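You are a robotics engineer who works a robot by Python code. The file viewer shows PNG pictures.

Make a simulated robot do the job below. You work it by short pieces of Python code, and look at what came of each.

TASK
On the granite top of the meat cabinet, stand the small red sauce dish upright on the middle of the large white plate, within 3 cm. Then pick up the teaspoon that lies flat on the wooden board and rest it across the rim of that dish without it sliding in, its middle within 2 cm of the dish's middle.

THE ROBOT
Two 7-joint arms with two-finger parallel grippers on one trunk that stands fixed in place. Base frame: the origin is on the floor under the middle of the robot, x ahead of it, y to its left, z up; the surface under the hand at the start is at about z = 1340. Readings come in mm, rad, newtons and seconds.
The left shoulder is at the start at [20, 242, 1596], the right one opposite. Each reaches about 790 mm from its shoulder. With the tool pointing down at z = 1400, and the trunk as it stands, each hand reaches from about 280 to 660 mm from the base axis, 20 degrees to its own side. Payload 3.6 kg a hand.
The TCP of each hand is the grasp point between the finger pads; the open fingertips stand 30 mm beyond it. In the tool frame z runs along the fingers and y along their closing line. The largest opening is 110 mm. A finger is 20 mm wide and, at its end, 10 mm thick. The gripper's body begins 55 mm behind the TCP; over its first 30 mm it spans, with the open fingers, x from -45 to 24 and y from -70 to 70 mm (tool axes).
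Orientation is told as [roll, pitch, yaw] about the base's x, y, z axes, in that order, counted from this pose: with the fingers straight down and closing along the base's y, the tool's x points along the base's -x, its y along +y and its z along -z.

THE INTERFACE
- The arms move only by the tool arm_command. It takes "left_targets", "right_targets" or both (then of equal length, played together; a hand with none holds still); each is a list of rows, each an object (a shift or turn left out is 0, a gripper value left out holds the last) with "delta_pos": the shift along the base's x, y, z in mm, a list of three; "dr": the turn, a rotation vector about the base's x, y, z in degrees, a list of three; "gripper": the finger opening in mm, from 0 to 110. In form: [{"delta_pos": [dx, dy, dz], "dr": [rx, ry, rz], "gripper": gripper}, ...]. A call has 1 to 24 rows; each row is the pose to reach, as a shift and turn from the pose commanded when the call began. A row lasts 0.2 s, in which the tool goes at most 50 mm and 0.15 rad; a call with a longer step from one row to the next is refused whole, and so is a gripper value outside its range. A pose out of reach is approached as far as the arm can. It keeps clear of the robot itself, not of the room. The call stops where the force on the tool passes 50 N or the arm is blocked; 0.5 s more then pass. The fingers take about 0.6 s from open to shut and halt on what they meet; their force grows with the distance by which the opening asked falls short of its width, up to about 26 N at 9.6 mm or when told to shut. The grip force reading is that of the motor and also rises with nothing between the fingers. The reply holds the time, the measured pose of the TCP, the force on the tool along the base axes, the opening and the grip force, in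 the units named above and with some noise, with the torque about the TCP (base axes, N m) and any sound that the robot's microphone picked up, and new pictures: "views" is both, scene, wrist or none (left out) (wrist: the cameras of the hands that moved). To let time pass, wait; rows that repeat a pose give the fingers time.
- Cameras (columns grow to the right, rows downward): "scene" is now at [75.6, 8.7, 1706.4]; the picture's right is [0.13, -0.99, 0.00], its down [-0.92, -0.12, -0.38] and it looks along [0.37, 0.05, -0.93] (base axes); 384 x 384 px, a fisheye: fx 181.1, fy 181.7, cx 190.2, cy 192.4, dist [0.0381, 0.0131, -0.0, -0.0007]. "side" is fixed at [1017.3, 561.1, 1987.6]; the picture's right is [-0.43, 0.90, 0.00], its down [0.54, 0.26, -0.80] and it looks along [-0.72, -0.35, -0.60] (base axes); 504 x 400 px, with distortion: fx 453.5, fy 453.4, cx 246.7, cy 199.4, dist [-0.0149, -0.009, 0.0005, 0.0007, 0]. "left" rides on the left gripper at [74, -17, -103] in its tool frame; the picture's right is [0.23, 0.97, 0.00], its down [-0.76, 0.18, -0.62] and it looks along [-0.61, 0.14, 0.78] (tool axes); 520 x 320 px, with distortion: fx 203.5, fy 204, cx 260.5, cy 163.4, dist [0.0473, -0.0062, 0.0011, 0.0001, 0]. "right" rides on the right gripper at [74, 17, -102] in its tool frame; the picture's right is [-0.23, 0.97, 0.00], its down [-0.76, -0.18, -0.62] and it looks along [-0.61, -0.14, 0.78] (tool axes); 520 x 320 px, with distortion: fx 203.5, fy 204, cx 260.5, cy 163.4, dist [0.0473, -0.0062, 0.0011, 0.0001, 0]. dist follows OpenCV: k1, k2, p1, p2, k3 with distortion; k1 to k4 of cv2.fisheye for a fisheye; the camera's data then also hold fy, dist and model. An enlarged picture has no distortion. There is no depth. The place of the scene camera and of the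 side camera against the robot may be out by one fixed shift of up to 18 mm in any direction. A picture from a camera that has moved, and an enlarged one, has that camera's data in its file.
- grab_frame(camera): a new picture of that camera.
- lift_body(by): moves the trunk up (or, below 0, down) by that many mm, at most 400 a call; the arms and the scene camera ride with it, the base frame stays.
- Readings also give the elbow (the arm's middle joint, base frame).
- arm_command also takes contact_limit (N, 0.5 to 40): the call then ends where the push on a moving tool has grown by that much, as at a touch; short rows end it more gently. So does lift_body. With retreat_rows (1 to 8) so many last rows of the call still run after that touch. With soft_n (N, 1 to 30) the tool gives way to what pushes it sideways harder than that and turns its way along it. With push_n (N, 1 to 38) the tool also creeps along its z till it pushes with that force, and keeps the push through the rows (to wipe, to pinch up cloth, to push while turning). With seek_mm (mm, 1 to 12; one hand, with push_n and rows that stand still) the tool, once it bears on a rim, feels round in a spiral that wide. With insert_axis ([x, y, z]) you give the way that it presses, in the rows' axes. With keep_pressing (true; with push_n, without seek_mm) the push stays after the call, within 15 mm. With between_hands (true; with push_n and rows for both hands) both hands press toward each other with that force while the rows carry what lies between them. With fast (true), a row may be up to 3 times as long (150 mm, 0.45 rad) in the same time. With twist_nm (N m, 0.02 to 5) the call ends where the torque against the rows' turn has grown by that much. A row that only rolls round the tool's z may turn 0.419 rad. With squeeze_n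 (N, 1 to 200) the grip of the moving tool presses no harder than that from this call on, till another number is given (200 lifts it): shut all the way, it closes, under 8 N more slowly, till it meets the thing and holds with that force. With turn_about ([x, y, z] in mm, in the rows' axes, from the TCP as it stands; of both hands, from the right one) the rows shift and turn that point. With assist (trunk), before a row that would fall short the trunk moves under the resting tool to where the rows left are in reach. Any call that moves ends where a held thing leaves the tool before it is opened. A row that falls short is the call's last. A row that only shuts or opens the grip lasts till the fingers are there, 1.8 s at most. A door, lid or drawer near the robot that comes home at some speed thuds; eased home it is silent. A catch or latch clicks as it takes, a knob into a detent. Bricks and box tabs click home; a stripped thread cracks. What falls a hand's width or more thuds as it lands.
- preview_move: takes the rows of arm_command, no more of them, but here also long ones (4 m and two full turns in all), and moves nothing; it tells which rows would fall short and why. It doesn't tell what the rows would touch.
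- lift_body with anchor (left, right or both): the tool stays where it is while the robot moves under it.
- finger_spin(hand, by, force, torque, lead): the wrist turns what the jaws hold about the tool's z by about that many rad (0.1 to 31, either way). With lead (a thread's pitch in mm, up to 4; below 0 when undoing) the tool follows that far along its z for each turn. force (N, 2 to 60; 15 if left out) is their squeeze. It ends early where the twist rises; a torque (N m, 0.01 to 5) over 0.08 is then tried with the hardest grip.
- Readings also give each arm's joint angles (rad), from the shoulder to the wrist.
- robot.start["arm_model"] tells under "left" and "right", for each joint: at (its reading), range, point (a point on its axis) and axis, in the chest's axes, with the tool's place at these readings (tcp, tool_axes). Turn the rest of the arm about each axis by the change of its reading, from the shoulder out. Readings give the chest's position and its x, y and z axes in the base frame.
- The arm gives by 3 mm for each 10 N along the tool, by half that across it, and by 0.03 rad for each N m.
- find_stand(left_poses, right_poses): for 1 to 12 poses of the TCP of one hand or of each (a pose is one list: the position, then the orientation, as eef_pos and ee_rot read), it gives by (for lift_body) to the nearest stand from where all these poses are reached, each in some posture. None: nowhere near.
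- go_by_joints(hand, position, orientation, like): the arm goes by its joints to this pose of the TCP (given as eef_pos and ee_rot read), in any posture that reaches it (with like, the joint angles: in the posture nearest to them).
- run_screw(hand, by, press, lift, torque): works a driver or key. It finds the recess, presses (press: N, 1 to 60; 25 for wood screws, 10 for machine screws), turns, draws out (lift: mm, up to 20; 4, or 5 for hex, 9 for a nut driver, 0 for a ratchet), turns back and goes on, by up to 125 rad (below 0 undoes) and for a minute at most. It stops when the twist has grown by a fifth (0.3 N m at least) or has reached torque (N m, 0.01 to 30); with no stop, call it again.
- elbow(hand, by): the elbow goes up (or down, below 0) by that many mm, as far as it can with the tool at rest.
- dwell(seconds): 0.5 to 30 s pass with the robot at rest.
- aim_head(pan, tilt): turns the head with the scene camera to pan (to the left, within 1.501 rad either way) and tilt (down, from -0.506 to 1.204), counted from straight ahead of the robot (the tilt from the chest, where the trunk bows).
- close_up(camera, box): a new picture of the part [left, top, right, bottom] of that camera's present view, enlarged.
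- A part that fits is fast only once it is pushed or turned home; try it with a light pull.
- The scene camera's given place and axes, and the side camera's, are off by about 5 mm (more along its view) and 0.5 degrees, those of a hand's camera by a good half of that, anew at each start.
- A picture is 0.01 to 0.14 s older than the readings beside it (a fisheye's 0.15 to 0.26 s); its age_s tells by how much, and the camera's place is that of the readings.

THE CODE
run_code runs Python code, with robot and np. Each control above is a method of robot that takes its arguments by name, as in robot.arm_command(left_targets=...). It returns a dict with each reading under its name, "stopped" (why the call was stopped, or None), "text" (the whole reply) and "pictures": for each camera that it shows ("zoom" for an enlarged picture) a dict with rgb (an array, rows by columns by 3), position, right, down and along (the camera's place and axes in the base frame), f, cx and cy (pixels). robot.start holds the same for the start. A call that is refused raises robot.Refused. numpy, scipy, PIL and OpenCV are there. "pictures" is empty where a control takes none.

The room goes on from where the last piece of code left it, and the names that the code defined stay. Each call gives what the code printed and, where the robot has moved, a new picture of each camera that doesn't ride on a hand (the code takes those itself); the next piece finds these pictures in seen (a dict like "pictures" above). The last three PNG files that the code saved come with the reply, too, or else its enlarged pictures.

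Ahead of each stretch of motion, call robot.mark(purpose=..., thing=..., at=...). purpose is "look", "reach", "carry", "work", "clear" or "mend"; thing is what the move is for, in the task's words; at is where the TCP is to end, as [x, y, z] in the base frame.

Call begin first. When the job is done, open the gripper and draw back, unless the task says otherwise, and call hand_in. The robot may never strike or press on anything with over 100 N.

Request:
begin()

```text
The code runs in /workdir/runs/start0.
t: 0.0
left_eef_pos: [185.8, 556.6, 1639.9]
left_ee_rot: [0.002, 0.0, 0.0]
left_ft_force: [0.0, 0.2, -0.2]
left_wrist_torque: [0.01, 0.01, -0.02]
left_gripper_width: 109.9
left_grasp_force: 0.0
left_joint angles: [2.082, 0.084, 1.171, 1.766, 0.204, 2.217, 0.339]
left_elbow: [282.2, 293.3, 1753.2]
right_eef_pos: [285.2, -9.2, 1618.3]
right_ee_rot: [-0.001, 0.002, 0.0]
right_ft_force: [0.1, -0.6, 0.5]
right_wrist_torque: [-0.02, 0.01, 0.03]
right_gripper_width: 110.1
right_grasp_force: 0.0
right_joint angles: [1.998, 0.237, -1.299, 1.834, -1.868, 2.25, -2.236]
right_elbow: [298.2, -286.2, 1730.3]
trunk travel left (down, up): [-709.0, 54.0]
chest position: [0.5, 0.5, 1595.3]
chest axes: [[1.0, 0.0, -0.0012], [0.0, 1.0, -0.0001], [0.0012, 0.0001, 1.0]]
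head pan, tilt: [0.129, 1.185]
at 0 s; pictures: scene, side
```

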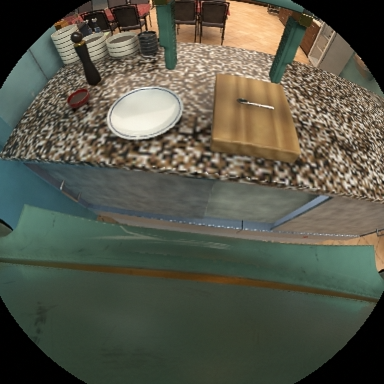

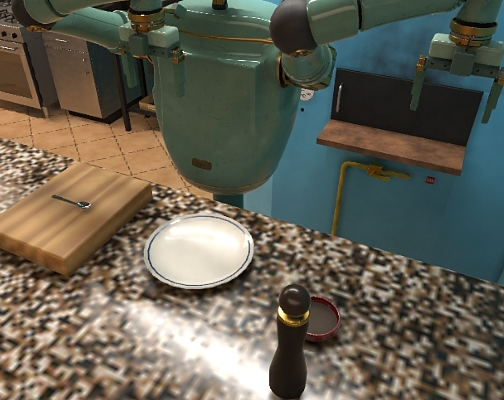

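```python
from PIL import Image
import cv2
print(robot.start.keys())
for k,v in robot.start['pictures'].items():
    print(k,{a:b for a,b in v.items() if a!='rgb'})
z1=robot.close_up(camera='side',box=[260,270,370,370])
z2=robot.close_up(camera='scene',box=[50,65,120,135])
z3=robot.close_up(camera='scene',box=[225,72,289,136])
for z in (z1,z2,z3):
    print({a:b for a,b in z['pictures']['zoom'].items() if a!='rgb'}, z['pictures']['zoom']['rgb'].shape)
print(robot.start['arm_model'])
```

```text
dict_keys(['stopped', 'text', 't', 'left_eef_pos', 'left_ee_rot', 'left_ft_force', 'left_wrist_torque', 'left_gripper_width', 'left_grasp_force', 'left_joint angles', 'left_elbow', 'right_eef_pos', 'right_ee_rot', 'right_ft_force', 'right_wrist_torque', 'right_gripper_width', 'right_grasp_force', 'right_joint angles', 'right_elbow', 'trunk travel left (down, up)', 'chest position', 'chest axes', 'head pan, tilt', 'pictures', 'arm_model'])
scene {'position': array([  75.6,    8.7, 1706.4]), 'right': array([ 1.289e-01, -9.917e-01,  1.000e-04]), 'down': array([-0.9187, -0.1195, -0.3764]), 'along': array([ 0.3733,  0.0484, -0.9264]), 'f': 181.1, 'cx': 190.2, 'cy': 192.4, 'fy': 181.7, 'dist': array([ 0.0381,  0.0131, -0.    , -0.0007]), 'model': 'fisheye', 'age_s': 0.199}
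right {'position': array([ 210.1,    7.4, 1721.4]), 'right': array([0.2278, 0.9737, 0.0013]), 'down': array([ 0.7631, -0.1794,  0.6208]), 'along': array([ 0.6047, -0.1405, -0.784 ]), 'f': 203.5, 'cx': 260.5, 'cy': 163.4, 'fy': 204.0, 'dist': array([ 0.0473, -0.0062,  0.0011,  0.0001,  0.    ]), 'model': 'radial', 'age_s': 0.052}
left {'position': array([ 111.6,  539.3, 1741.9]), 'right': array([-0.226 ,  0.9741,  0.0013]), 'down': array([0.7631, 0.1762, 0.6218]), 'along': array([ 0.6055,  0.1416, -0.7832]), 'f': 203.5, 'cx': 260.5, 'cy': 163.4, 'fy': 204.0, 'dist': array([ 0.0473, -0.0062,  0.0011,  0.0001,  0.    ]), 'model': 'radial', 'age_s': 0.045}
side {'position': array([1017.3,  561.1, 1987.6]), 'right': array([-0.4344,  0.9007,  0.    ]), 'down': array([ 0.5393,  0.2601, -0.801 ]), 'along': array([-0.7215, -0.3479, -0.5987]), 'f': 453.5, 'cx': 246.7, 'cy': 199.4, 'fy': 453.4, 'dist': array([-0.0149, -0.009 ,  0.0005,  0.0007,  0.    ]), 'model': 'radial', 'age_s': 0.095}
{'position': array([1017.3,  561.1, 1987.6]), 'right': array([-0.4344,  0.9007,  0.    ]), 'down': array([ 0.5393,  0.2601, -0.801 ]), 'along': array([-0.7215, -0.3479, -0.5987]), 'f': 1786.5, 'cx': -17.7, 'cy': -278.4, 'age_s': 0.095} (396, 504, 3)
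{'position': array([  75.6,    8.7, 1706.4]), 'right': array([ 1.289e-01, -9.917e-01,  1.000e-04]), 'down': array([-0.9187, -0.1195, -0.3764]), 'along': array([ 0.3733,  0.0484, -0.9264]), 'f': 531.1, 'cx': 605.9, 'cy': 556.8, 'age_s': 0.199} (384, 384, 3)
{'position': array([  75.6,    8.7, 1706.4]), 'right': array([ 1.289e-01, -9.917e-01,  1.000e-04]), 'down': array([-0.9187, -0.1195, -0.3764]), 'along': array([ 0.3733,  0.0484, -0.9264]), 'f': 733.7, 'cx': -137.1, 'cy': 620.8, 'age_s': 0.199} (384, 384, 3)
{'left': {'at': [2.0827, 0.08378, 1.17042, 1.76627, 0.20455, 2.21622, 0.33824], 'range': [[-1.15192, 2.96706], [-0.40143, 2.56563], [-2.56563, 2.56563], [0.03491, 2.51327], [-2.86234, 2.86234], [-2.86234, 2.86234], [-3.00197, 3.00197]], 'point': [[19.5, 173.4, 0.3], [19.5, 241.5, 0.3], [100.8, 249.3, 46.0], [282.9, 294.3, 161.5], [267.4, 383.4, 195.8], [184.8, 556.5, 235.2], [184.9, 556.5, 180.2]], 'axis': [[0.0, -1.0, -0.0001], [-0.4902, -0.0001, 0.8716], [-0.8686, -0.0836, -0.4884], [-0.4229, -0.3886, 0.8186], [0.422, -0.8839, -0.2016], [-0.2886, -0.8173, 0.4987], [-0.0013, -0.0014, 1.0]], 'slides': [False, False, False, False, False, False, False], 'tcp': [185.0, 556.7, 45.2], 'tool_axes': [[-1.0, 0.0007, -0.0013], [0.0007, 1.0, 0.0014], [0.0013, 0.0014, -1.0]]}, 'right': {'at': [1.99823, 0.23702, -1.2987, 1.83486, -1.86768, 2.25025, -2.23507], 'range': [[-1.15192, 2.96706], [-0.40143, 2.56563], [-2.56563, 2.56563], [0.03491, 2.51327], [-2.86234, 2.86234], [-2.86234, 2.86234], [-3.00197, 3.00197]], 'point': [[19.5, -173.9, 0.2], [19.5, -241.9, 0.2], [102.3, -263.9, 38.0], [298.2, -287.9, 135.9], [310.9, -198.5, 170.2], [283.5, -9.5, 213.6], [283.5, -9.5, 158.6]], 'axis': [[0.0, -1.0, -0.0001], [0.4148, 0.0001, -0.9099], [0.8845, -0.2349, 0.4032], [-0.457, -0.2614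, 0.8502], [-0.1398, 0.9651, 0.2216], [-0.6815, 0.5344, -0.5], [0.0003, 0.0007, -1.0]], 'slides': [False, False, False, False, False, False, False], 'tcp': [283.6, -9.4, 23.6], 'tool_axes': [[-1.0, 0.0003, -0.0003], [0.0003, 1.0, 0.0007], [0.0003, 0.0007, -1.0]]}}
at 0 s; pictures: 002_zoom.png, 003_zoom.png, 004_zoom.png
```

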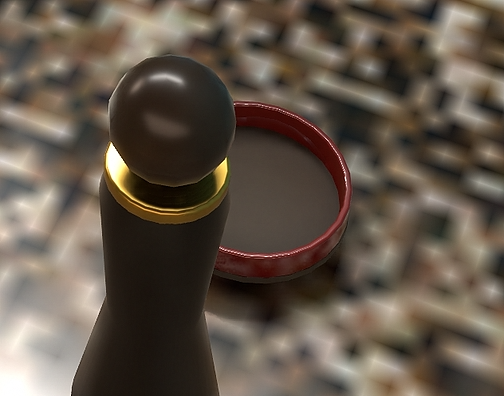

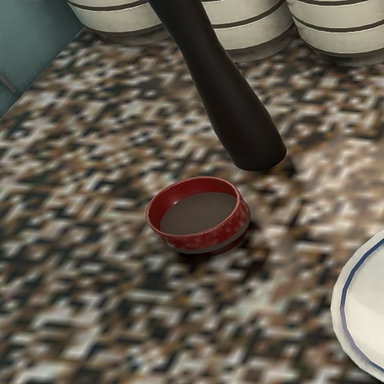

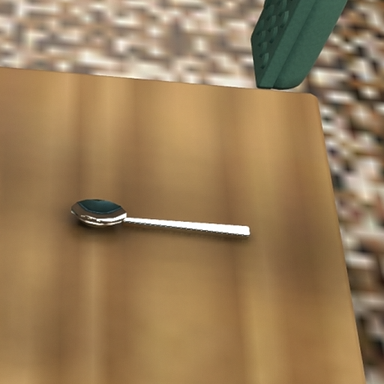

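```python
def ray(p,uv):
    uv=np.array(uv,float).reshape(-1,1,2)
    K=np.array([[p['f'],0,p['cx']],[0,p.get('fy',p['f']),p['cy']],[0,0,1]])
    if p.get('model')=='fisheye': n=cv2.fisheye.undistortPoints(uv,K,np.array(p['dist']))
    elif p.get('model')=='radial': n=cv2.undistortPoints(uv,K,np.array(p['dist']))
    else: n=cv2.undistortPoints(uv,K,None)
    n=n.reshape(-1,2)
    d=n[:,:1]*p['right']+n[:,1:]*p['down']+p['along']
    return d/np.linalg.norm(d,axis=1,keepdims=True)
def onz(p,uv,z):
    d=ray(p,uv); return p['position']+d*((z-p['position'][2])/d[:,2:])
def proj(p,X):
    X=np.array(X,float).reshape(-1,3)-p['position']
    c=np.stack([X@p['right'],X@p['down'],X@p['along']],1)
    K=np.array([[p['f'],0,p['cx']],[0,p.get('fy',p['f']),p['cy']],[0,0,1]])
    if p.get('model')=='fisheye': u,_=cv2.fisheye.projectPoints(c.reshape(-1,1,3),np.zeros(3),np.zeros(3),K,np.array(p['dist']))
    else: u,_=cv2.projectPoints(c,np.zeros(3),np.zeros(3),K,np.array(p['dist']) if 'dist' in p else None)
    return u.reshape(-1,2)
def tri(*pairs):
    A=np.zeros((3,3));b=np.zeros(3)
    for p,uv in pairs:
        d=ray(p,uv)[0];M=np.eye(3)-np.outer(d,d);A+=M;b+=M@p['position']
    X=np.linalg.solve(A,b)
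    return X,[np.linalg.norm(np.cross(X-p['position'],ray(p,uv)[0])) for p,uv in pairs]
def zoom(cam,box): return robot.close_up(camera=cam,box=box)['pictures']['zoom']
def save(p,name,s=2):
    im=Image.fromarray(p['rgb'] if isinstance(p,dict) else p); im=im.resize((im.width*s,im.height*s),Image.LANCZOS); im.save(name)
np.set_printoptions(precision=2,suppress=True)
dS,dC,sC=[z['pictures']['zoom'] for z in (z1,z2,z3)]
sS=zoom('side',[30,168,114,235])
save(sS,'a.png')
save(robot.start['pictures']['left'],'b.png')
save(robot.start['pictures']['right'],'c.png')
```

```text
at 0 s; pictures: a.png, b.png, c.png
```

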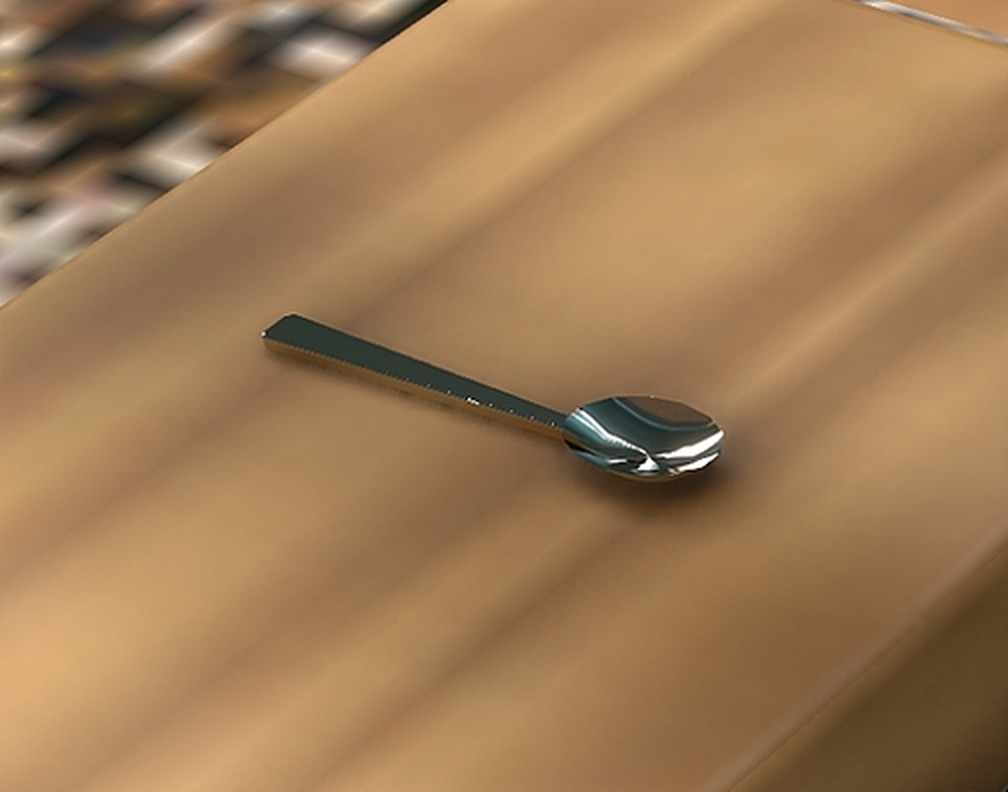

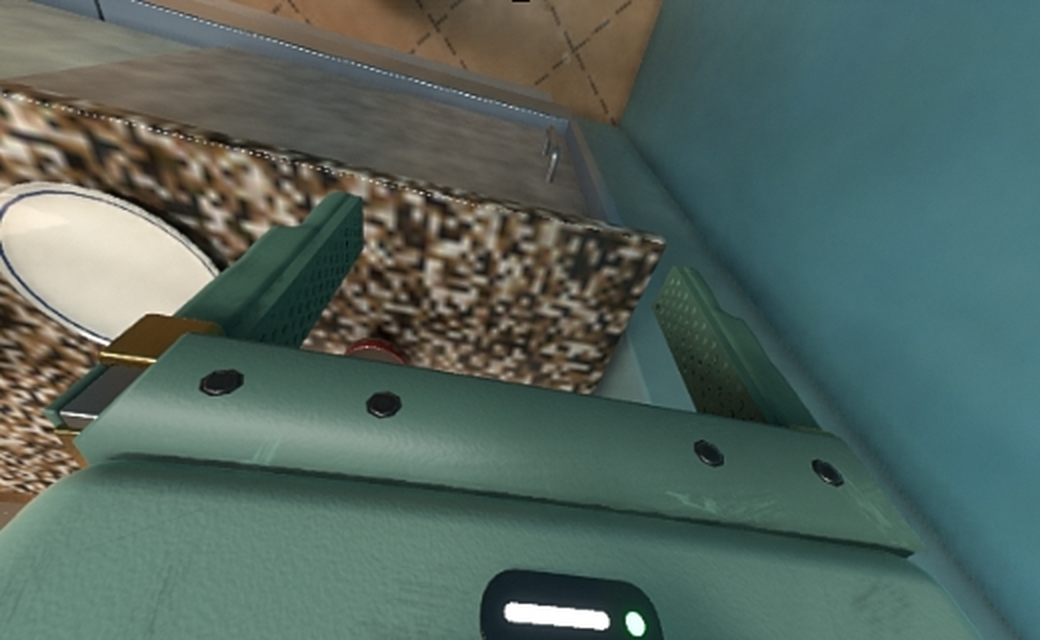

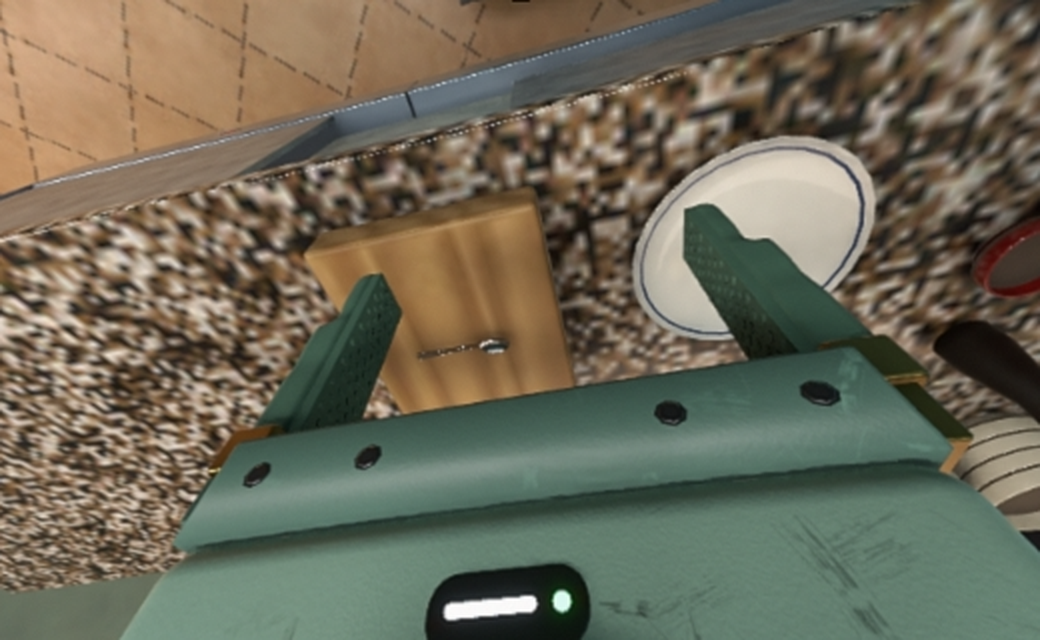

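```python
sR=zoom('right',[190,148,276,201])
pS=zoom('side',[135,200,265,303])
pC=zoom('scene',[100,70,190,160])
save(sR,'a.png');save(pS,'b.png');save(pC,'c.png')
print(tri((sS,(139,164)),(sC,(249,231))))
print(tri((sS,(362,221)),(sC,(70,210))))
```

```text
(array([ 478.4 , -171.13, 1394.47]), [np.float64(3.470200882822488), np.float64(3.4702008828228057)])
(array([ 474.51,  -65.15, 1400.51]), [np.float64(3.8542212490103274), np.float64(3.8542212490102363)])
at 0 s; pictures: a.png, b.png, c.png
```

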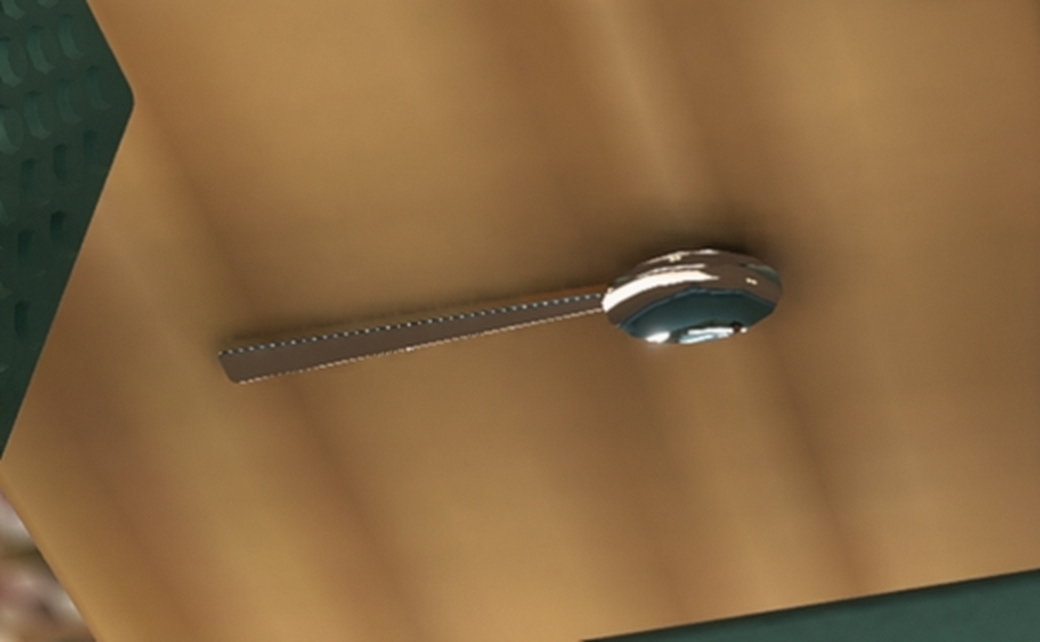

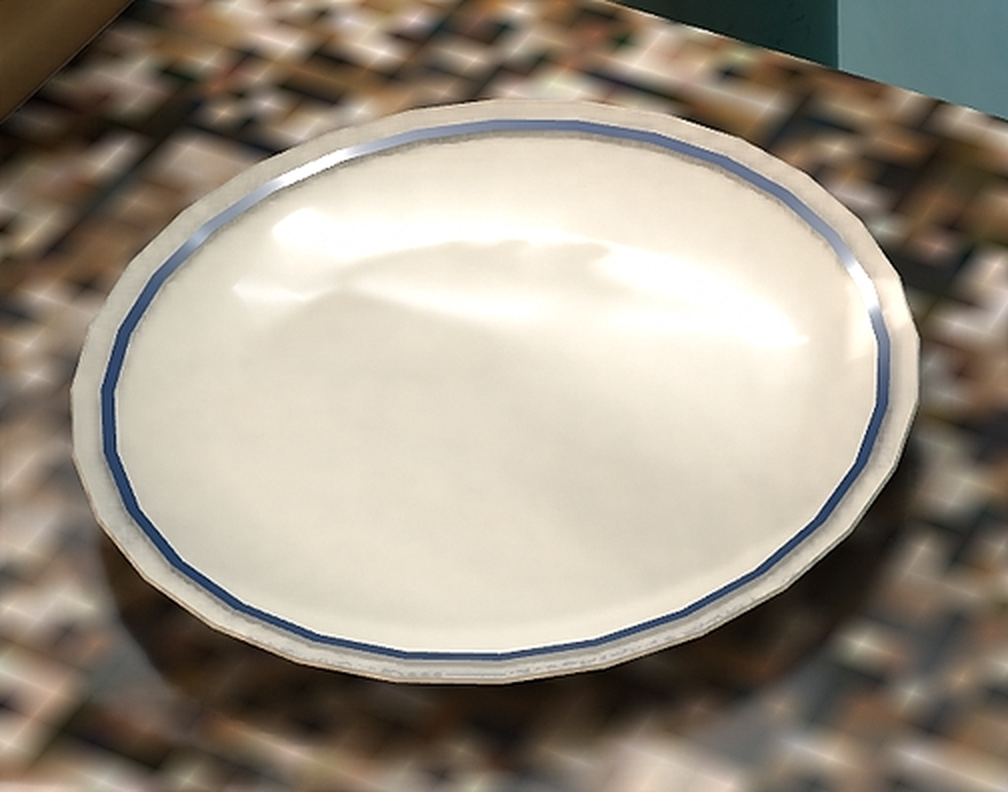

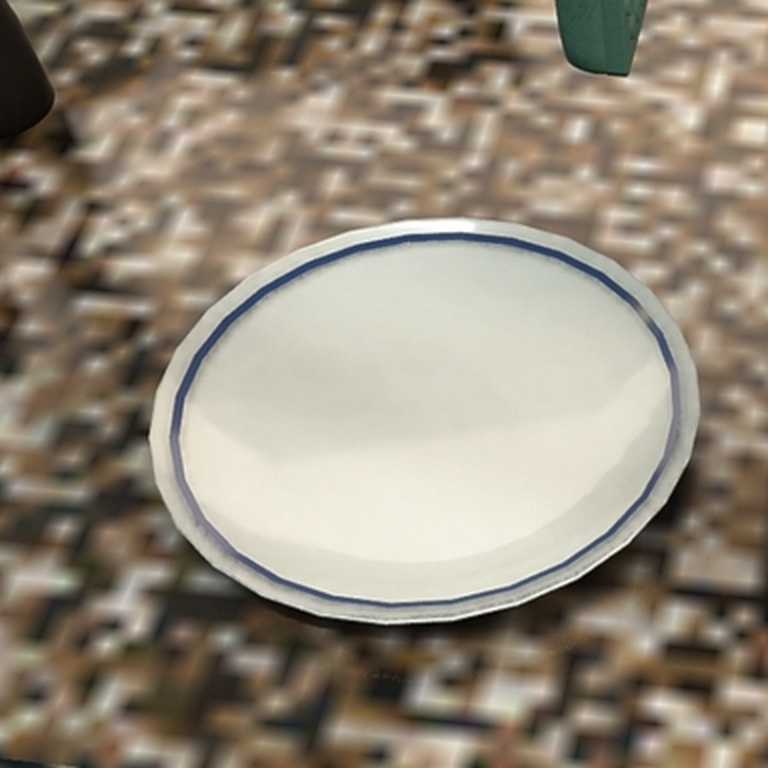

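```python
from scipy.optimize import least_squares
def circ(P):
    A=np.c_[2*P[:,:2],np.ones(len(P))];s=np.linalg.lstsq(A,(P[:,:2]**2).sum(1),rcond=None)[0]
    r=np.sqrt(s[2]+s[0]**2+s[1]**2);return np.array([s[0],s[1],r,np.std(np.linalg.norm(P[:,:2]-s[:2],axis=1))])
R0=robot.start['pictures']['right'];L0=robot.start['pictures']['left'];S0=robot.start['pictures']['side'];C0=robot.start['pictures']['scene']
plS=np.array([(72,395),(127,268),(268,160),(458,103),(655,110),(817,181),(905,289),(919,355),(873,505),(706,634),(465,684),(245,641),(95,530)])/2
plC=np.array([(149,440),(175,353),(262,271),(432,219),(600,252),(697,372),(670,501),(521,604),(383,623),(205,562)])/2
plR=np.array([(634,262),(664,197),(730,150),(800,136),(858,160),(875,205),(850,268),(720,339),(660,323)])/2
diS=np.array([(243,101),(290,111),(330,139),(352,185),(345,220),(320,246),(270,258),(225,253)])
diC=np.array([(146,215),(160,192),(185,180),(210,177),(232,184),(241,197),(232,215),(205,231),(175,237),(153,230)])
for z in (1345,1355,1365,1375,1385):
    print(z,'plate',circ(onz(pS,plS,z)),circ(onz(pC,plC,z)),circ(onz(R0,plR,z)))
    print(z,'dish',circ(onz(dS,diS,z)),circ(onz(dC,diC,z)))
print(tri((sS,(139,164)),(sR,(114,184))),tri((sS,(362,221)),(sR,(392,143))))
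print(onz(sR,[(114,184),(392,143)],1395))
print('mill top',tri((dS,(172,120)),(C0,(76.5,37))))
dR=zoom('right',[460,95,520,160]);dL=zoom('left',[150,145,230,195])
mC=zoom('scene',[45,20,135,115])
save(dR,'a.png');save(dL,'b.png');save(mC,'c.png')
```

```text
1345 plate [435.42 171.18 114.61   0.73] [464.08 195.5  116.38   0.58] [461.39 184.42 111.9    0.68]
1345 dish [497.14 444.86  44.     0.33] [545.09 487.6   44.74   0.96]
1355 plate [444.47 177.25 112.83   0.72] [453.33 190.33 113.16   0.56] [454.71 179.71 108.93   0.66]
1355 dish [505.23 446.67  43.32   0.33] [532.1  474.35  43.5    0.93]
1365 plate [453.53 183.32 111.04   0.7 ] [442.58 185.16 109.94   0.54] [448.04 175.01 105.95   0.64]
1365 dish [513.33 448.48  42.63   0.32] [519.11 461.1   42.27   0.9 ]
1375 plate [462.58 189.39 109.26   0.69] [431.83 179.99 106.72   0.53] [441.36 170.31 102.98   0.62]
1375 dish [521.42 450.29  41.95   0.32] [506.11 447.85  41.03   0.88]
1385 plate [471.64 195.45 107.48   0.68] [421.08 174.82 103.5    0.51] [434.69 165.6  100.01   0.6 ]
1385 dish [529.52 452.09  41.26   0.31] [493.12 434.6   39.79   0.85]
(array([ 478.45, -171.61, 1395.23]), [np.float64(2.6139006214265037), np.float64(2.613900621426556)]) (array([ 475.43,  -66.91, 1402.33]), [np.float64(1.2041747129501503), np.float64(1.2041747129501224)])
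[[ 476.54 -168.96 1395.  ]
 [ 480.56  -67.51 1395.  ]]
mill top (array([ 635.51,  449.37, 1531.88]), [np.float64(2.956560199884299), np.float64(2.956560199884247)])
at 0 s; pictures: a.png, b.png, c.png
```

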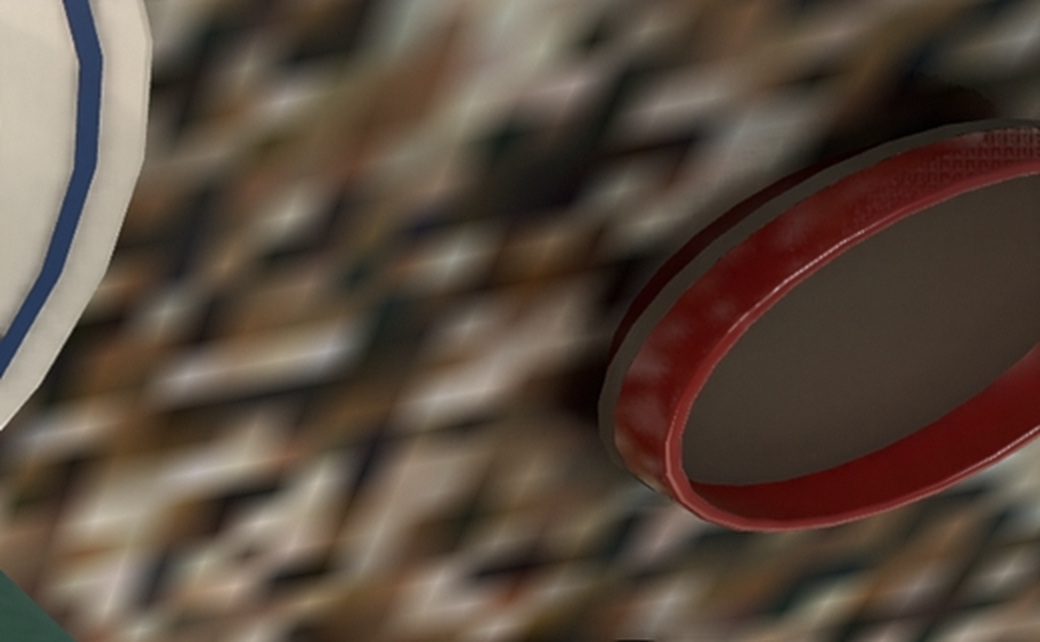

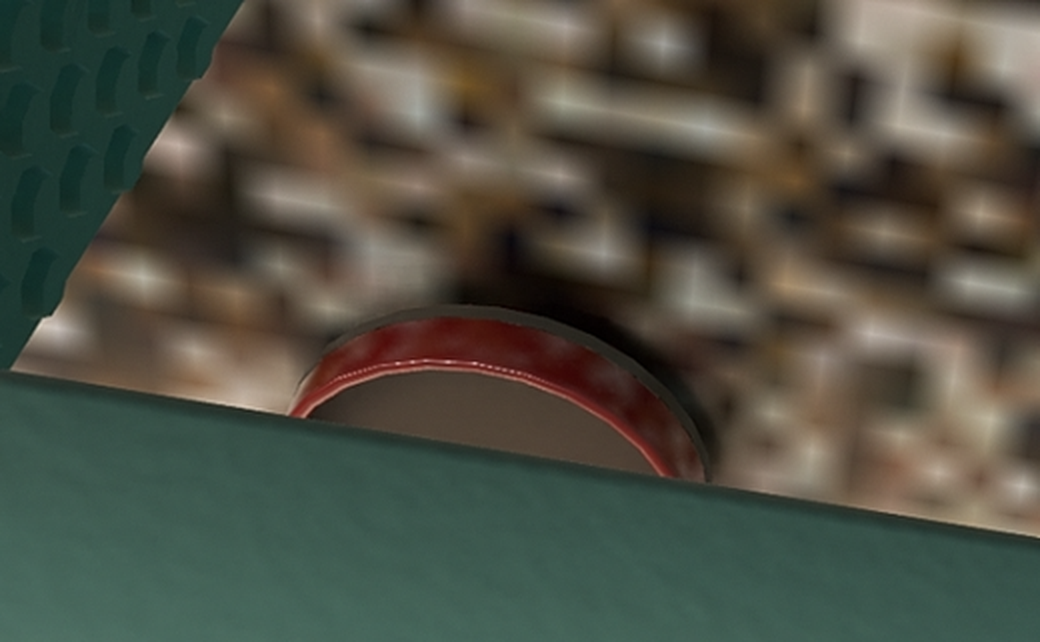

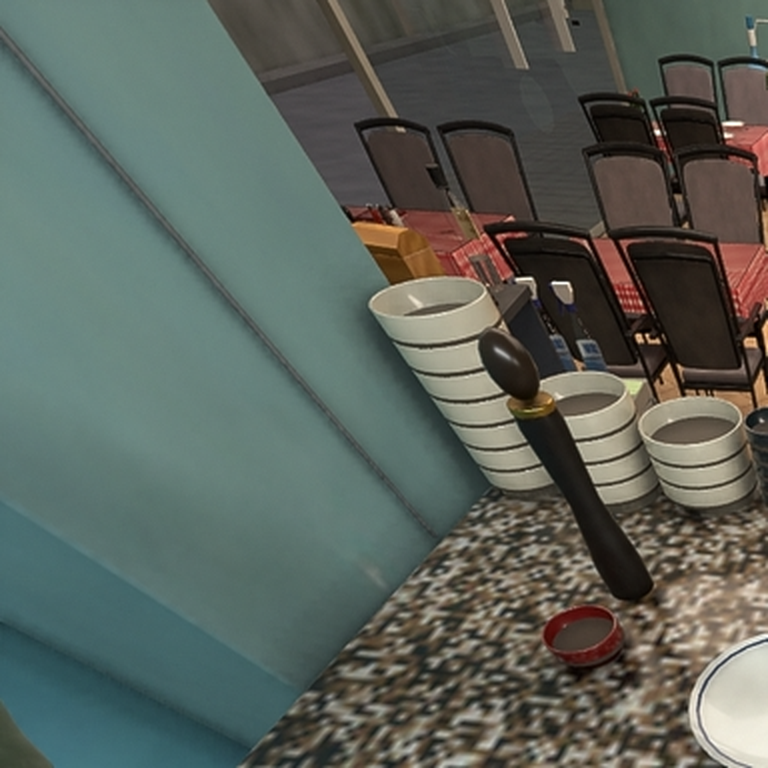

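```python
from scipy.spatial.transform import Rotation as Rot
diR=np.array([(1030,160),(900,210),(800,272),(720,348),(675,410),(666,470),(700,520),(780,533),(900,507),(1030,442)])/2
diL=np.array([(290,412),(330,380),(380,363),(440,359),(500,367),(560,388),(620,423),(670,472)])/2
for z in (1355,1360,1365,1370,1375):
    print(z,circ(onz(dR,diR,z)),circ(onz(dL,diL,z)),circ(onz(dS,diS,z)),circ(onz(dC,diC,z)))
print('mill base',onz(dC,[(232,160),(260,170),(286,152)],1340))
print(robot.find_stand(left_poses=[[515,445,1375,0,0,0],[450,178,1380,0,0,0]])['text'])
for p in ([450,178,1410,0,0,1.57],[450,178,1410,0,0,0.8],[450,178,1410,0,-0.12,0.8],[450,178,1410,0,-0.12,1.57],[477,-112,1420,0,-0.12,1.57]):
    print(p,robot.find_stand(right_poses=[p])['text'])
print(robot.preview_move(left_targets=[{'delta_pos':[329,-110,-160]},{'delta_pos':[329,-110,-262]},{'delta_pos':[300,-200,-200]},{'delta_pos':[264,-378,-255]}])['text'])
def rv(e): return list(np.degrees(Rot.from_euler('xyz',e).as_rotvec()))
print(robot.preview_move(right_targets=[{'delta_pos':[192,-103,-120],'dr':rv([0,-0.12,1.57])},{'delta_pos':[192,-103,-198],'dr':rv([0,-0.12,1.57])},{'delta_pos':[180,50,-150],'dr':rv([0,-0.12,1.57])},{'delta_pos':[165,187,-210],'dr':rv([0,-0.12,1.57])},{'delta_pos':[165,187,-210],'dr':rv([0,-0.12,0.9])},{'delta_pos':[165,187,-210],'dr':rv([0,0,0.9])}])['text'])
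```

```text
1355 [529.   452.62  42.54   0.41] [525.87 437.68  42.86   0.24] [505.23 446.67  43.32   0.33] [532.1  474.35  43.5    0.93]
1360 [524.64 446.55  41.96   0.41] [520.52 438.99  42.31   0.23] [509.28 447.57  42.98   0.32] [525.6  467.73  42.88   0.92]
1365 [520.29 440.47  41.38   0.4 ] [515.16 440.3   41.75   0.23] [513.33 448.48  42.63   0.32] [519.11 461.1   42.27   0.9 ]
1370 [515.94 434.4   40.8    0.4 ] [509.81 441.62  41.2    0.23] [517.37 449.38  42.29   0.32] [512.61 454.47  41.65   0.89]
1375 [511.59 428.32  40.22   0.39] [504.45 442.93  40.64   0.23] [521.42 450.29  41.95   0.32] [506.11 447.85  41.03   0.88]
mill base [[ 625.8   483.33 1340.  ]
 [ 613.93  447.55 1340.  ]
 [ 646.13  430.81 1340.  ]]
by: 0.0
[450, 178, 1410, 0, 0, 1.57] by: None
[450, 178, 1410, 0, 0, 0.8] by: None
[450, 178, 1410, 0, -0.12, 0.8] by: None
[450, 178, 1410, 0, -0.12, 1.57] by: None
[477, -112, 1420, 0, -0.12, 1.57] by: 0.0
left hand would fall short: row 4 (row 4: joint 2, 3 at its end (1 is at the shoulder); short by 102.0 mm and 0.0 rad; another posture of the arm reaches the last pose; with assist the robot looks for a place from which the rows are in reach)
right hand would fall short: row 1, 2, 3, 4, 5, 6 (row 1: joint 7 at its end (1 is at the shoulder); short by 143.0 mm and 0.908 rad; no clear posture reaches the last pose from here; it does with the tool turned by [0.209, -0.157, 0.0] rad about the base axes; with assist the robot looks for a place from which the rows are in reach)
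at 0 s; pictures: scene, side
```

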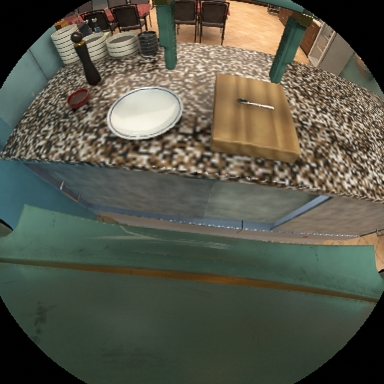

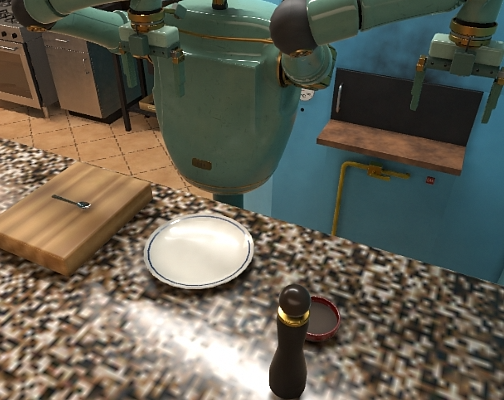

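```python
AM=robot.start['arm_model'];CH=np.array([0.5,0.5,1595.3])
RD=np.diag([-1.,1,-1])
def rod(a,t):
    K=np.array([[0,-a[2],a[1]],[a[2],0,-a[0]],[-a[1],a[0],0]]);return np.eye(3)+np.sin(t)*K+(1-np.cos(t))*K@K
def fk(h,q,ch=CH):
    m=AM[h];R=np.eye(3);t=np.zeros(3);pts=[]
    for i in range(7):
        p=np.array(m['point'][i]);a=np.array(m['axis'][i]);a=a/np.linalg.norm(a)
        pts.append(R@p+t+ch)
        Ri=rod(a,q[i]-m['at'][i]);t=t+R@(p-Ri@p);R=R@Ri
    return R@np.array(m['tcp'])+t+ch,R@np.array(m['tool_axes']).T,np.array(pts)
def ik(h,pos,e,q0,ch=CH):
    Rt=Rot.from_euler('xyz',e).as_matrix()@RD;rg=np.array(AM[h]['range'])
    def f(q):
        p,R,_=fk(h,q,ch);return np.r_[p-pos,200*Rot.from_matrix(R@Rt.T).as_rotvec(),0.05*(q-q0)]
    s=least_squares(f,np.clip(q0,rg[:,0]+.011,rg[:,1]-.011),bounds=(rg[:,0]+.01,rg[:,1]-.01),max_nfev=60)
    return s.x,np.linalg.norm(s.fun[:6])
rng=np.random.default_rng(0)
def explore(h,pos,e,n=12,ch=CH):
    rg=np.array(AM[h]['range']);out=[]
    for i in range(n):
        q,er=ik(h,np.array(pos,float),e,rng.uniform(rg[:,0],rg[:,1]),ch);out.append((er,q))
    ok=[q for er,q in out if er<1]
    print(h,pos,e,'best',round(min(o[0] for o in out),1))
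    for q in sorted(ok,key=lambda q:(np.sign(q[5]),q[2])): print('   ',q,'elbow',fk(h,q,ch)[2][3].round())
explore('left',[515,440,1375],[0,0,0])
explore('left',[450,177,1380],[0,0,0])
explore('left',[477,-112,1420],[0,0,-1.57])
explore('right',[477,-112,1420],[0,0,1.57])
explore('right',[450,177,1405],[0,-0.3,1.57])
```

```text
left [515, 440, 1375] [0, 0, 0] best 0.0
    [ 1.09  0.82 -0.77  1.16  1.92 -2.28  0.98] elbow [ 232.  456. 1509.]
    [ 1.8  -0.1   2.1   1.16 -1.59 -1.45 -0.51] elbow [ 328.  237. 1652.]
    [ 2.    0.09  2.56  1.16 -2.23 -1.16 -0.39] elbow [ 311.  288. 1703.]
    [ 1.71  0.91 -1.93  1.16 -1.88  1.65  2.86] elbow [ 232.  472. 1615.]
    [ 1.1   0.83 -0.8   1.16 -2.85  2.27  2.48] elbow [ 231.  458. 1511.]
    [ 0.91  0.53 -0.14  1.16  2.34  2.85  1.74] elbow [ 252.  397. 1453.]
    [-1.11  2.42  0.5   1.16 -1.24  1.29  2.86] elbow [ 250.  437. 1681.]
left [450, 177, 1380] [0, 0, 0] best 0.0
    [ 1.08  0.56 -0.97  1.72  2.17 -2.5   1.95] elbow [ 272.  387. 1480.]
    [ 0.98  0.49 -0.82  1.72  2.28 -2.77  2.12] elbow [ 268.  370. 1453.]
left [477, -112, 1420] [0, 0, -1.57] best 0.0
    [ 1.7  -0.3  -1.78  0.77 -1.86  1.79  2.05] elbow [ 308.  122. 1626.]
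    [ 1.61 -0.29 -1.59  0.77 -2.14  1.92  2.01] elbow [ 310.  124. 1607.]
right [477, -112, 1420] [0, 0, 1.57] best 0.0
    [ 1.91  0.38 -2.03  1.52  2.36 -1.52 -0.12] elbow [ 306. -334. 1684.]
    [ 1.84  0.41 -1.91  1.52 -1.8   1.62  2.12] elbow [ 309. -341. 1664.]
right [450, 177, 1405] [0, -0.3, 1.57] best 0.0
    [ 1.68 -0.27 -1.8   0.93  2.32 -1.37 -0.05] elbow [ 313. -132. 1620.]
    [ 1.41 -0.27 -1.31  0.93  1.91 -1.73  0.12] elbow [ 310. -131. 1555.]
    [ 1.2  -0.37 -0.92  0.93  1.61 -2.03  0.17] elbow [ 290. -108. 1510.]
    [ 1.63 -0.26 -1.71  0.93 -1.72  1.43  2.32] elbow [ 314. -134. 1608.]
    [ 1.52 -0.25 -1.51  0.93 -2.    1.57  2.28] elbow [ 314. -135. 1582.]
at 0 s; pictures: none, as the robot has not moved
```

```python
for yaw in (-1.57,-1.9,-2.2,-2.5):
    print(yaw,[ (t,robot.find_stand(right_poses=[[450,177,1400,0,t,yaw]])['text']) for t in (0.1,0.14,0.18,0.22,0.26,0.3)])
for t in (0,0.05,0.1,0.15,0.2):
    print('left',t,robot.find_stand(left_poses=[[477,-110,1420,0,-t,-1.57]])['text'])
print('counter corner',onz(L0,[(332,121),(296,195),(0,47)],1340))
print('wall floor',onz(L0,[(312,63),(330,0)],0))
qL=np.array(robot.start['left_joint angles'])
for like in ([1.5,0.9,-1.5,1.3,-2.2,1.9,2.4],[1.2,0.85,-1.0,1.3,-2.7,2.3,2.3],[1.5,0.9,-1.5,1.3,2.2,-1.9,0.5]):
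  for pos in ([450,445,1520],):
    q,er=ik('left',np.array(pos,float),[0,0,-0.26],np.array(like))
    print(pos,q,er)
    for s in np.linspace(0,1,9):
        p,R,pts=fk('left',qL+(q-qL)*s);print('   ',p.round(),R[:,2],'elbow',pts[3].round(),'wrist',pts[5].round())
```

```text
-1.57 [(0.1, 'by: None'), (0.14, 'by: None'), (0.18, 'by: None'), (0.22, 'by: 0.0'), (0.26, 'by: 0.0'), (0.3, 'by: 0.0')]
-1.9 [(0.1, 'by: None'), (0.14, 'by: None'), (0.18, 'by: 0.0'), (0.22, 'by: 0.0'), (0.26, 'by: 0.0'), (0.3, 'by: 0.0')]
-2.2 [(0.1, 'by: None'), (0.14, 'by: None'), (0.18, 'by: 0.0'), (0.22, 'by: 0.0'), (0.26, 'by: 0.0'), (0.3, 'by: 0.0')]
-2.5 [(0.1, 'by: None'), (0.14, 'by: None'), (0.18, 'by: 0.0'), (0.22, 'by: 0.0'), (0.26, 'by: 0.0'), (0.3, 'by: 0.0')]
left 0 by: None
left 0.05 by: 0.0
left 0.1 by: 0.0
left 0.15 by: 0.0
left 0.2 by: 0.0
counter corner [[ 274.39  735.58 1340.  ]
 [ 511.77  737.18 1340.  ]
 [ 279.05  134.69 1340.  ]]
wall floor [[ 397.08 1019.72    0.  ]
 [  23.59  989.52    0.  ]]
[450, 445, 1520] [ 1.83  1.12 -1.57  1.44 -2.32  2.29  2.39] 1.457180952244471e-05
    [ 186.  557. 1640.] [ 0.  0. -1.] elbow [ 284.  295. 1757.] wrist [ 186.  557. 1830.]
    [  68.  538. 1719.] [-0.35  0.02 -0.94] elbow [ 277.  329. 1752.] wrist [ 133.  534. 1897.]
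    [  -1.  459. 1805.] [-0.6  -0.14 -0.78] elbow [ 269.  359. 1745.] wrist [ 114.  485. 1954.]
    [   7.  348. 1874.] [-0.67 -0.42 -0.62] elbow [ 261.  387. 1734.] wrist [ 134.  427. 1991.]
    [  92.  247. 1901.] [-0.51 -0.68 -0.53] elbow [ 251.  413. 1720.] wrist [ 189.  377. 2001.]
    [ 227.  197. 1869.] [-0.22 -0.79 -0.57] elbow [ 239.  439. 1704.] wrist [ 268.  348. 1977.]
    [ 361.  220. 1780.] [ 0.05 -0.69 -0.72] elbow [ 224.  463. 1684.] wrist [ 352.  350. 1917.]
    [ 446.  311. 1652.] [ 0.14 -0.39 -0.91] elbow [ 204.  487. 1661.] wrist [ 419.  385. 1825.]
    [ 450.  445. 1520.] [-0.  0. -1.] elbow [ 177.  510. 1638.] wrist [ 450.  445. 1710.]
[450, 445, 1520] [ 1.52  1.08 -1.12  1.44 -2.71  2.59  2.16] 1.2211560409982524e-05
    [ 186.  557. 1640.] [ 0.  0. -1.] elbow [ 284.  295. 1757.] wrist [ 186.  557. 1830.]
    [  79.  536. 1704.] [-0.37 -0.04 -0.93] elbow [ 284.  329. 1741.] wrist [ 150.  544. 1880.]
    [  23.  467. 1783.] [-0.62 -0.24 -0.75] elbow [ 281.  360. 1723.] wrist [ 141.  512. 1925.]
    [  38.  373. 1853.] [-0.65 -0.52 -0.55] elbow [ 275.  388. 1704.] wrist [ 162.  471. 1957.]
    [ 122.  287. 1882.] [-0.47 -0.76 -0.45] elbow [ 266.  415. 1684.] wrist [ 212.  431. 1967.]
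    [ 248.  242. 1853.] [-0.17 -0.85 -0.5 ] elbow [ 254.  439. 1662.] wrist [ 280.  403. 1948.]
    [ 369.  257. 1767.] [ 0.08 -0.73 -0.68] elbow [ 238.  463. 1640.] wrist [ 354.  394. 1897.]
    [ 445.  331. 1644.] [ 0.15 -0.41 -0.9 ] elbow [ 216.  485. 1619.] wrist [ 416.  409. 1815.]
    [ 450.  445. 1520.] [-0.  0. -1.] elbow [ 189.  506. 1600.] wrist [ 450.  445. 1710.]
[450, 445, 1520] [ 1.82  1.12 -1.56  1.44  2.49 -2.3   0.92] 0.00023780363724334628
    [ 186.  557. 1640.] [ 0.  0. -1.] elbow [ 284.  295. 1757.] wrist [ 186.  557. 1830.]
    [  65.  628. 1747.] [-0.36  0.5  -0.79] elbow [ 277.  329. 1752.] wrist [ 134.  534. 1897.]
    [ -21.  615. 1921.] [-0.72  0.68 -0.17] elbow [ 270.  360. 1744.] wrist [ 115.  486. 1953.]
    [  -5.  499. 2098.] [-0.73  0.37  0.57] elbow [ 261.  387. 1733.] wrist [ 134.  429. 1990.]
    [ 139.  340. 2179.] [-0.26 -0.2   0.94] elbow [ 251.  414. 1719.] wrist [ 190.  379. 2000.]
    [ 346.  234. 2104.] [ 0.41 -0.61  0.67] elbow [ 239.  439. 1702.] wrist [ 268.  350. 1976.]
    [ 500.  234. 1906.] [ 0.78 -0.62 -0.06] elbow [ 224.  464. 1682.] wrist [ 352.  352. 1917.]
    [ 528.  322. 1683.] [ 0.58 -0.33 -0.75] elbow [ 204.  487. 1660.] wrist [ 419.  386. 1825.]
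    [ 450.  445. 1520.] [-0.  0. -1.] elbow [ 178.  510. 1637.] wrist [ 450.  445. 1710.]
at 0 s; pictures: scene, side
```

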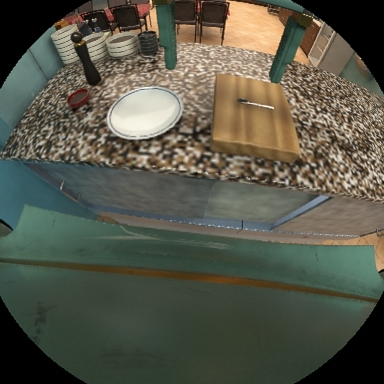

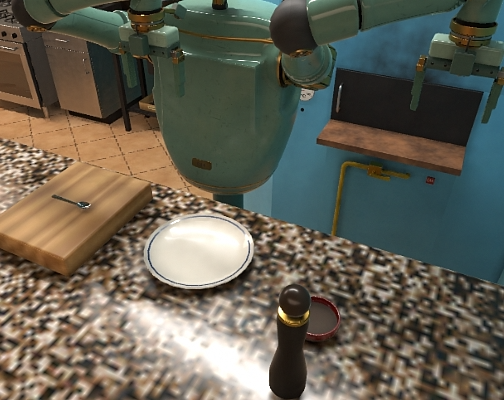

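```python
cmd={'left':[np.array(robot.start['left_eef_pos']),Rot.from_euler('xyz',[0,0,0])],'right':[np.array(robot.start['right_eef_pos']),Rot.from_euler('xyz',[0,0,0])]}
def E(r,p,y): return Rot.from_euler('xyz',[r,p,y],degrees=True)
def row(h,p,R,g=None):
    d={'delta_pos':[float(v) for v in np.array(p)-cmd[h][0]],'dr':[float(v) for v in np.degrees((R*cmd[h][1].inv()).as_rotvec())]}
    if g is not None: d['gripper']=float(g)
    return d
def prev(h,poses): return robot.preview_move(**{h+'_targets':[row(h,p,R) for p,R in poses]})['text']
for lean in (0,15,25,35,45):
  for y0,y1 in ((0,-45),(0,-90),(0,0)):
    R0_=E(0,-lean,y0);R1_=E(0,-lean,y1);Rm=E(0,-lean,(y0+y1)/2)
    a=R0_.apply([0,0,-1]);b=R1_.apply([0,0,-1])
    G=np.array([517,440,1356])-20*a;P=np.array([450,177,1361])-20*b
    print(lean,y0,y1,prev('left',[(G-120*a,R0_),(G,R0_),(G+[0,0,50],R0_),((G+P)/2+[0,0,60],Rm),(P+[0,0,40],R1_),(P,R1_),(P-80*b,R1_)])[:150])
```

```text
0 0 -45 left hand would fall short: row 5, 6, 7 (row 5: joint 2, 3 at its end (1 is at the shoulder); short by 98.0 mm and 0.279 rad; another posture of the a
0 0 -90 left hand would fall short: row 5, 6, 7 (row 5: joint 2, 3 at its end (1 is at the shoulder); short by 98.0 mm and 0.559 rad; another posture of the a
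0 0 0 left hand would fall short: row 5, 6, 7 (row 5: joint 2, 3 at its end (1 is at the shoulder); short by 98.0 mm and 0.0 rad; another posture of the arm
15 0 -45 left hand would fall short: row 5, 6, 7 (row 5: joint 2, 3 at its end (1 is at the shoulder); short by 92.0 mm and 0.262 rad; another posture of the a
15 0 -90 left hand would fall short: row 5, 6, 7 (row 5: joint 2, 3 at its end (1 is at the shoulder); short by 60.0 mm and 0.349 rad; another posture of the a
15 0 0 left hand would fall short: row 5, 6, 7 (row 5: joint 2, 3 at its end (1 is at the shoulder); short by 122.0 mm and 0.0 rad; another posture of the ar
25 0 -45 left hand would fall short: row 5, 6, 7 (row 5: joint 2, 3 at its end (1 is at the shoulder); short by 83.0 mm and 0.244 rad; another posture of the a
25 0 -90 left hand would fall short: row 5, 6 (row 5: joint 2, 3 at its end (1 is at the shoulder); short by 23.0 mm and 0.122 rad; another posture of the arm 
25 0 0 left hand would fall short: row 5, 6, 7 (row 5: the arm would meet the robot's body; short by 132.0 mm and 0.0 rad; another posture of the arm reaches
35 0 -45 left hand would fall short: row 5, 6, 7 (row 5: joint 2, 3 at its end (1 is at the shoulder); short by 68.0 mm and 0.209 rad; another posture of the a
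35 0 -90 every row is in reach
35 0 0 left hand would fall short: row 5, 6 (row 5: the arm would meet the robot's body; short by 137.0 mm and 0.0 rad; another posture of the arm reaches th
45 0 -45 left hand would fall short: row 6 (row 6: the arm would meet the robot's body; short by 19.0 mm and 0.0 rad; another posture of the arm reaches the la
45 0 -90 every row is in reach
45 0 0 left hand would fall short: row 4, 5, 6, 7 (row 4: joint 2, 3 at its end (1 is at the shoulder); short by 7.0 mm and 0.0 rad; the last pose is in reac
at 0 s; pictures: scene, side
```

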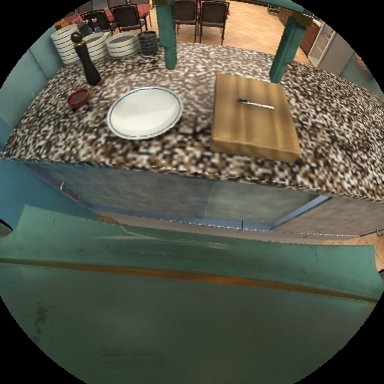

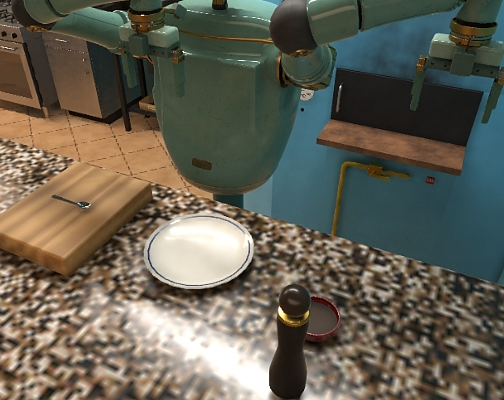

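```python
from scipy.spatial.transform import Slerp
from math import comb
last=dict(robot.start)
grip={'left':110.,'right':110.}
def ease(t): return 0.5-0.5*np.cos(np.pi*t)
def path(h,p1,R1=None,via=(),n=None,g=None,step=40,rot=(0,1)):
    p0,R0=cmd[h];R1=R0 if R1 is None else R1
    C=np.array([p0,*via,p1],float);k=len(C)-1
    B=lambda s:sum(comb(k,i)*s**i*(1-s)**(k-i)*C[i] for i in range(k+1))
    sl=Slerp([0,1],Rot.concatenate([R0,R1]))
    for m in ([n] if n else range(2,25)):
        S=ease(np.arange(0,m+1)/m);P=np.array([B(s) for s in S]);Rs=sl(np.clip((S-rot[0])/(rot[1]-rot[0]),0,1))
        if np.linalg.norm(np.diff(P,axis=0),axis=1).max()<=step and max((Rs[i+1]*Rs[i].inv()).magnitude() for i in range(m))<0.14: break
    return [(P[i],Rs[i],None if g is None else grip[h]+(g-grip[h])*min(1,S[i]*1.5)) for i in range(1,m+1)]
def show(r,h):
    print('t',r['t'],'stopped',r['stopped'],'pos',r[h+'_eef_pos'],'rot',np.degrees(r[h+'_ee_rot']),'F',r[h+'_ft_force'],'T',r[h+'_wrist_torque'],'w',r[h+'_gripper_width'],'gf',r[h+'_grasp_force'],'q',r[h+'_joint angles'],'chest',r['chest position'])
def play(h,ps,**kw):
    global last
    r=robot.arm_command(**{h+'_targets':[row(h,*p) for p in ps]},**kw);last=r
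    if r['stopped']: cmd[h]=[np.array(r[h+'_eef_pos']),Rot.from_euler('xyz',r[h+'_ee_rot'])]
    else: cmd[h]=[np.array(ps[-1][0],float),ps[-1][1]]
    if len(ps[-1])>2 and ps[-1][2] is not None: grip[h]=ps[-1][2]
    show(r,h);return r
RG=E(0,-37,0);RP=E(0,-37,-90);aG=RG.apply([0,0,-1]);aP=RP.apply([0,0,-1])
G=np.array([517,440,1357])-23*aG
for yy in (177,168):
    P=np.array([450,yy,1361])-23*aP
    print(prev('left',[(G-100*aG,RG),(G,RG),(G+[0,0,50],RG),((G+P)/2+[0,0,60],E(0,-37,-45)),(P+[0,0,30],RP),(P,RP),(P-80*aP,RP)])[:150])
pre=G-90*aG
ps=path('left',pre,RG,via=[pre-70*aG])
t=robot.preview_move(left_targets=[row('left',*p) for p in ps])['text'];print(len(ps),t)
if 'every row' in t:
    robot.mark(purpose='reach',thing='small red sauce dish',at=[float(v) for v in G])
    r=play('left',ps,views='wrist');L1=r['pictures']['left'];save(L1,'a.png');print(r['text'])
```

```text
every row is in reach
every row is in reach
16 every row is in reach
t 3.8 stopped None pos [448.8, 439.7, 1447.4] rot [  0.34 -36.9    0.06] F [0.3, 0.0, -0.7] T [-0.01, 0.0, 0.01] w 109.9 gf 0.1 q [1.14, -0.29, 1.107, 2.011, 1.559, 2.484, 0.894] chest [0.5, 0.4, 1595.2]
t: 3.8
left_eef_pos: [448.8, 439.7, 1447.4]
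left_ee_rot: [0.006, -0.644, 0.001]
left_ft_force: [0.3, 0.0, -0.7]
left_wrist_torque: [-0.01, 0.0, 0.01]
left_gripper_width: 109.9
left_grasp_force: 0.1
left_joint angles: [1.14, -0.29, 1.107, 2.011, 1.559, 2.484, 0.894]
left_elbow: [302.5, 179.3, 1480.3]
right_eef_pos: [285.3, -9.6, 1618.6]
right_ee_rot: [-0.001, 0.002, 0.0]
right_ft_force: [-0.4, 0.0, -0.5]
right_wrist_torque: [0.04, -0.03, -0.02]
right_gripper_width: 110.1
right_grasp_force: 0.1
right_joint angles: [2.0, 0.237, -1.299, 1.834, -1.868, 2.251, -2.236]
right_elbow: [298.2, -286.2, 1730.3]
left joints allow a turn about the tool's z of: [3.84, -2.094]
trunk travel left (down, up): [-709.0, 54.0]
chest position: [0.5, 0.4, 1595.2]
chest axes: [[1.0, 0.0, -0.0012], [0.0, 1.0, -0.0001], [0.0012, 0.0001, 1.0]]
head pan, tilt: [0.129, 1.185]
at 4 s; pictures: scene, side, a.png
```

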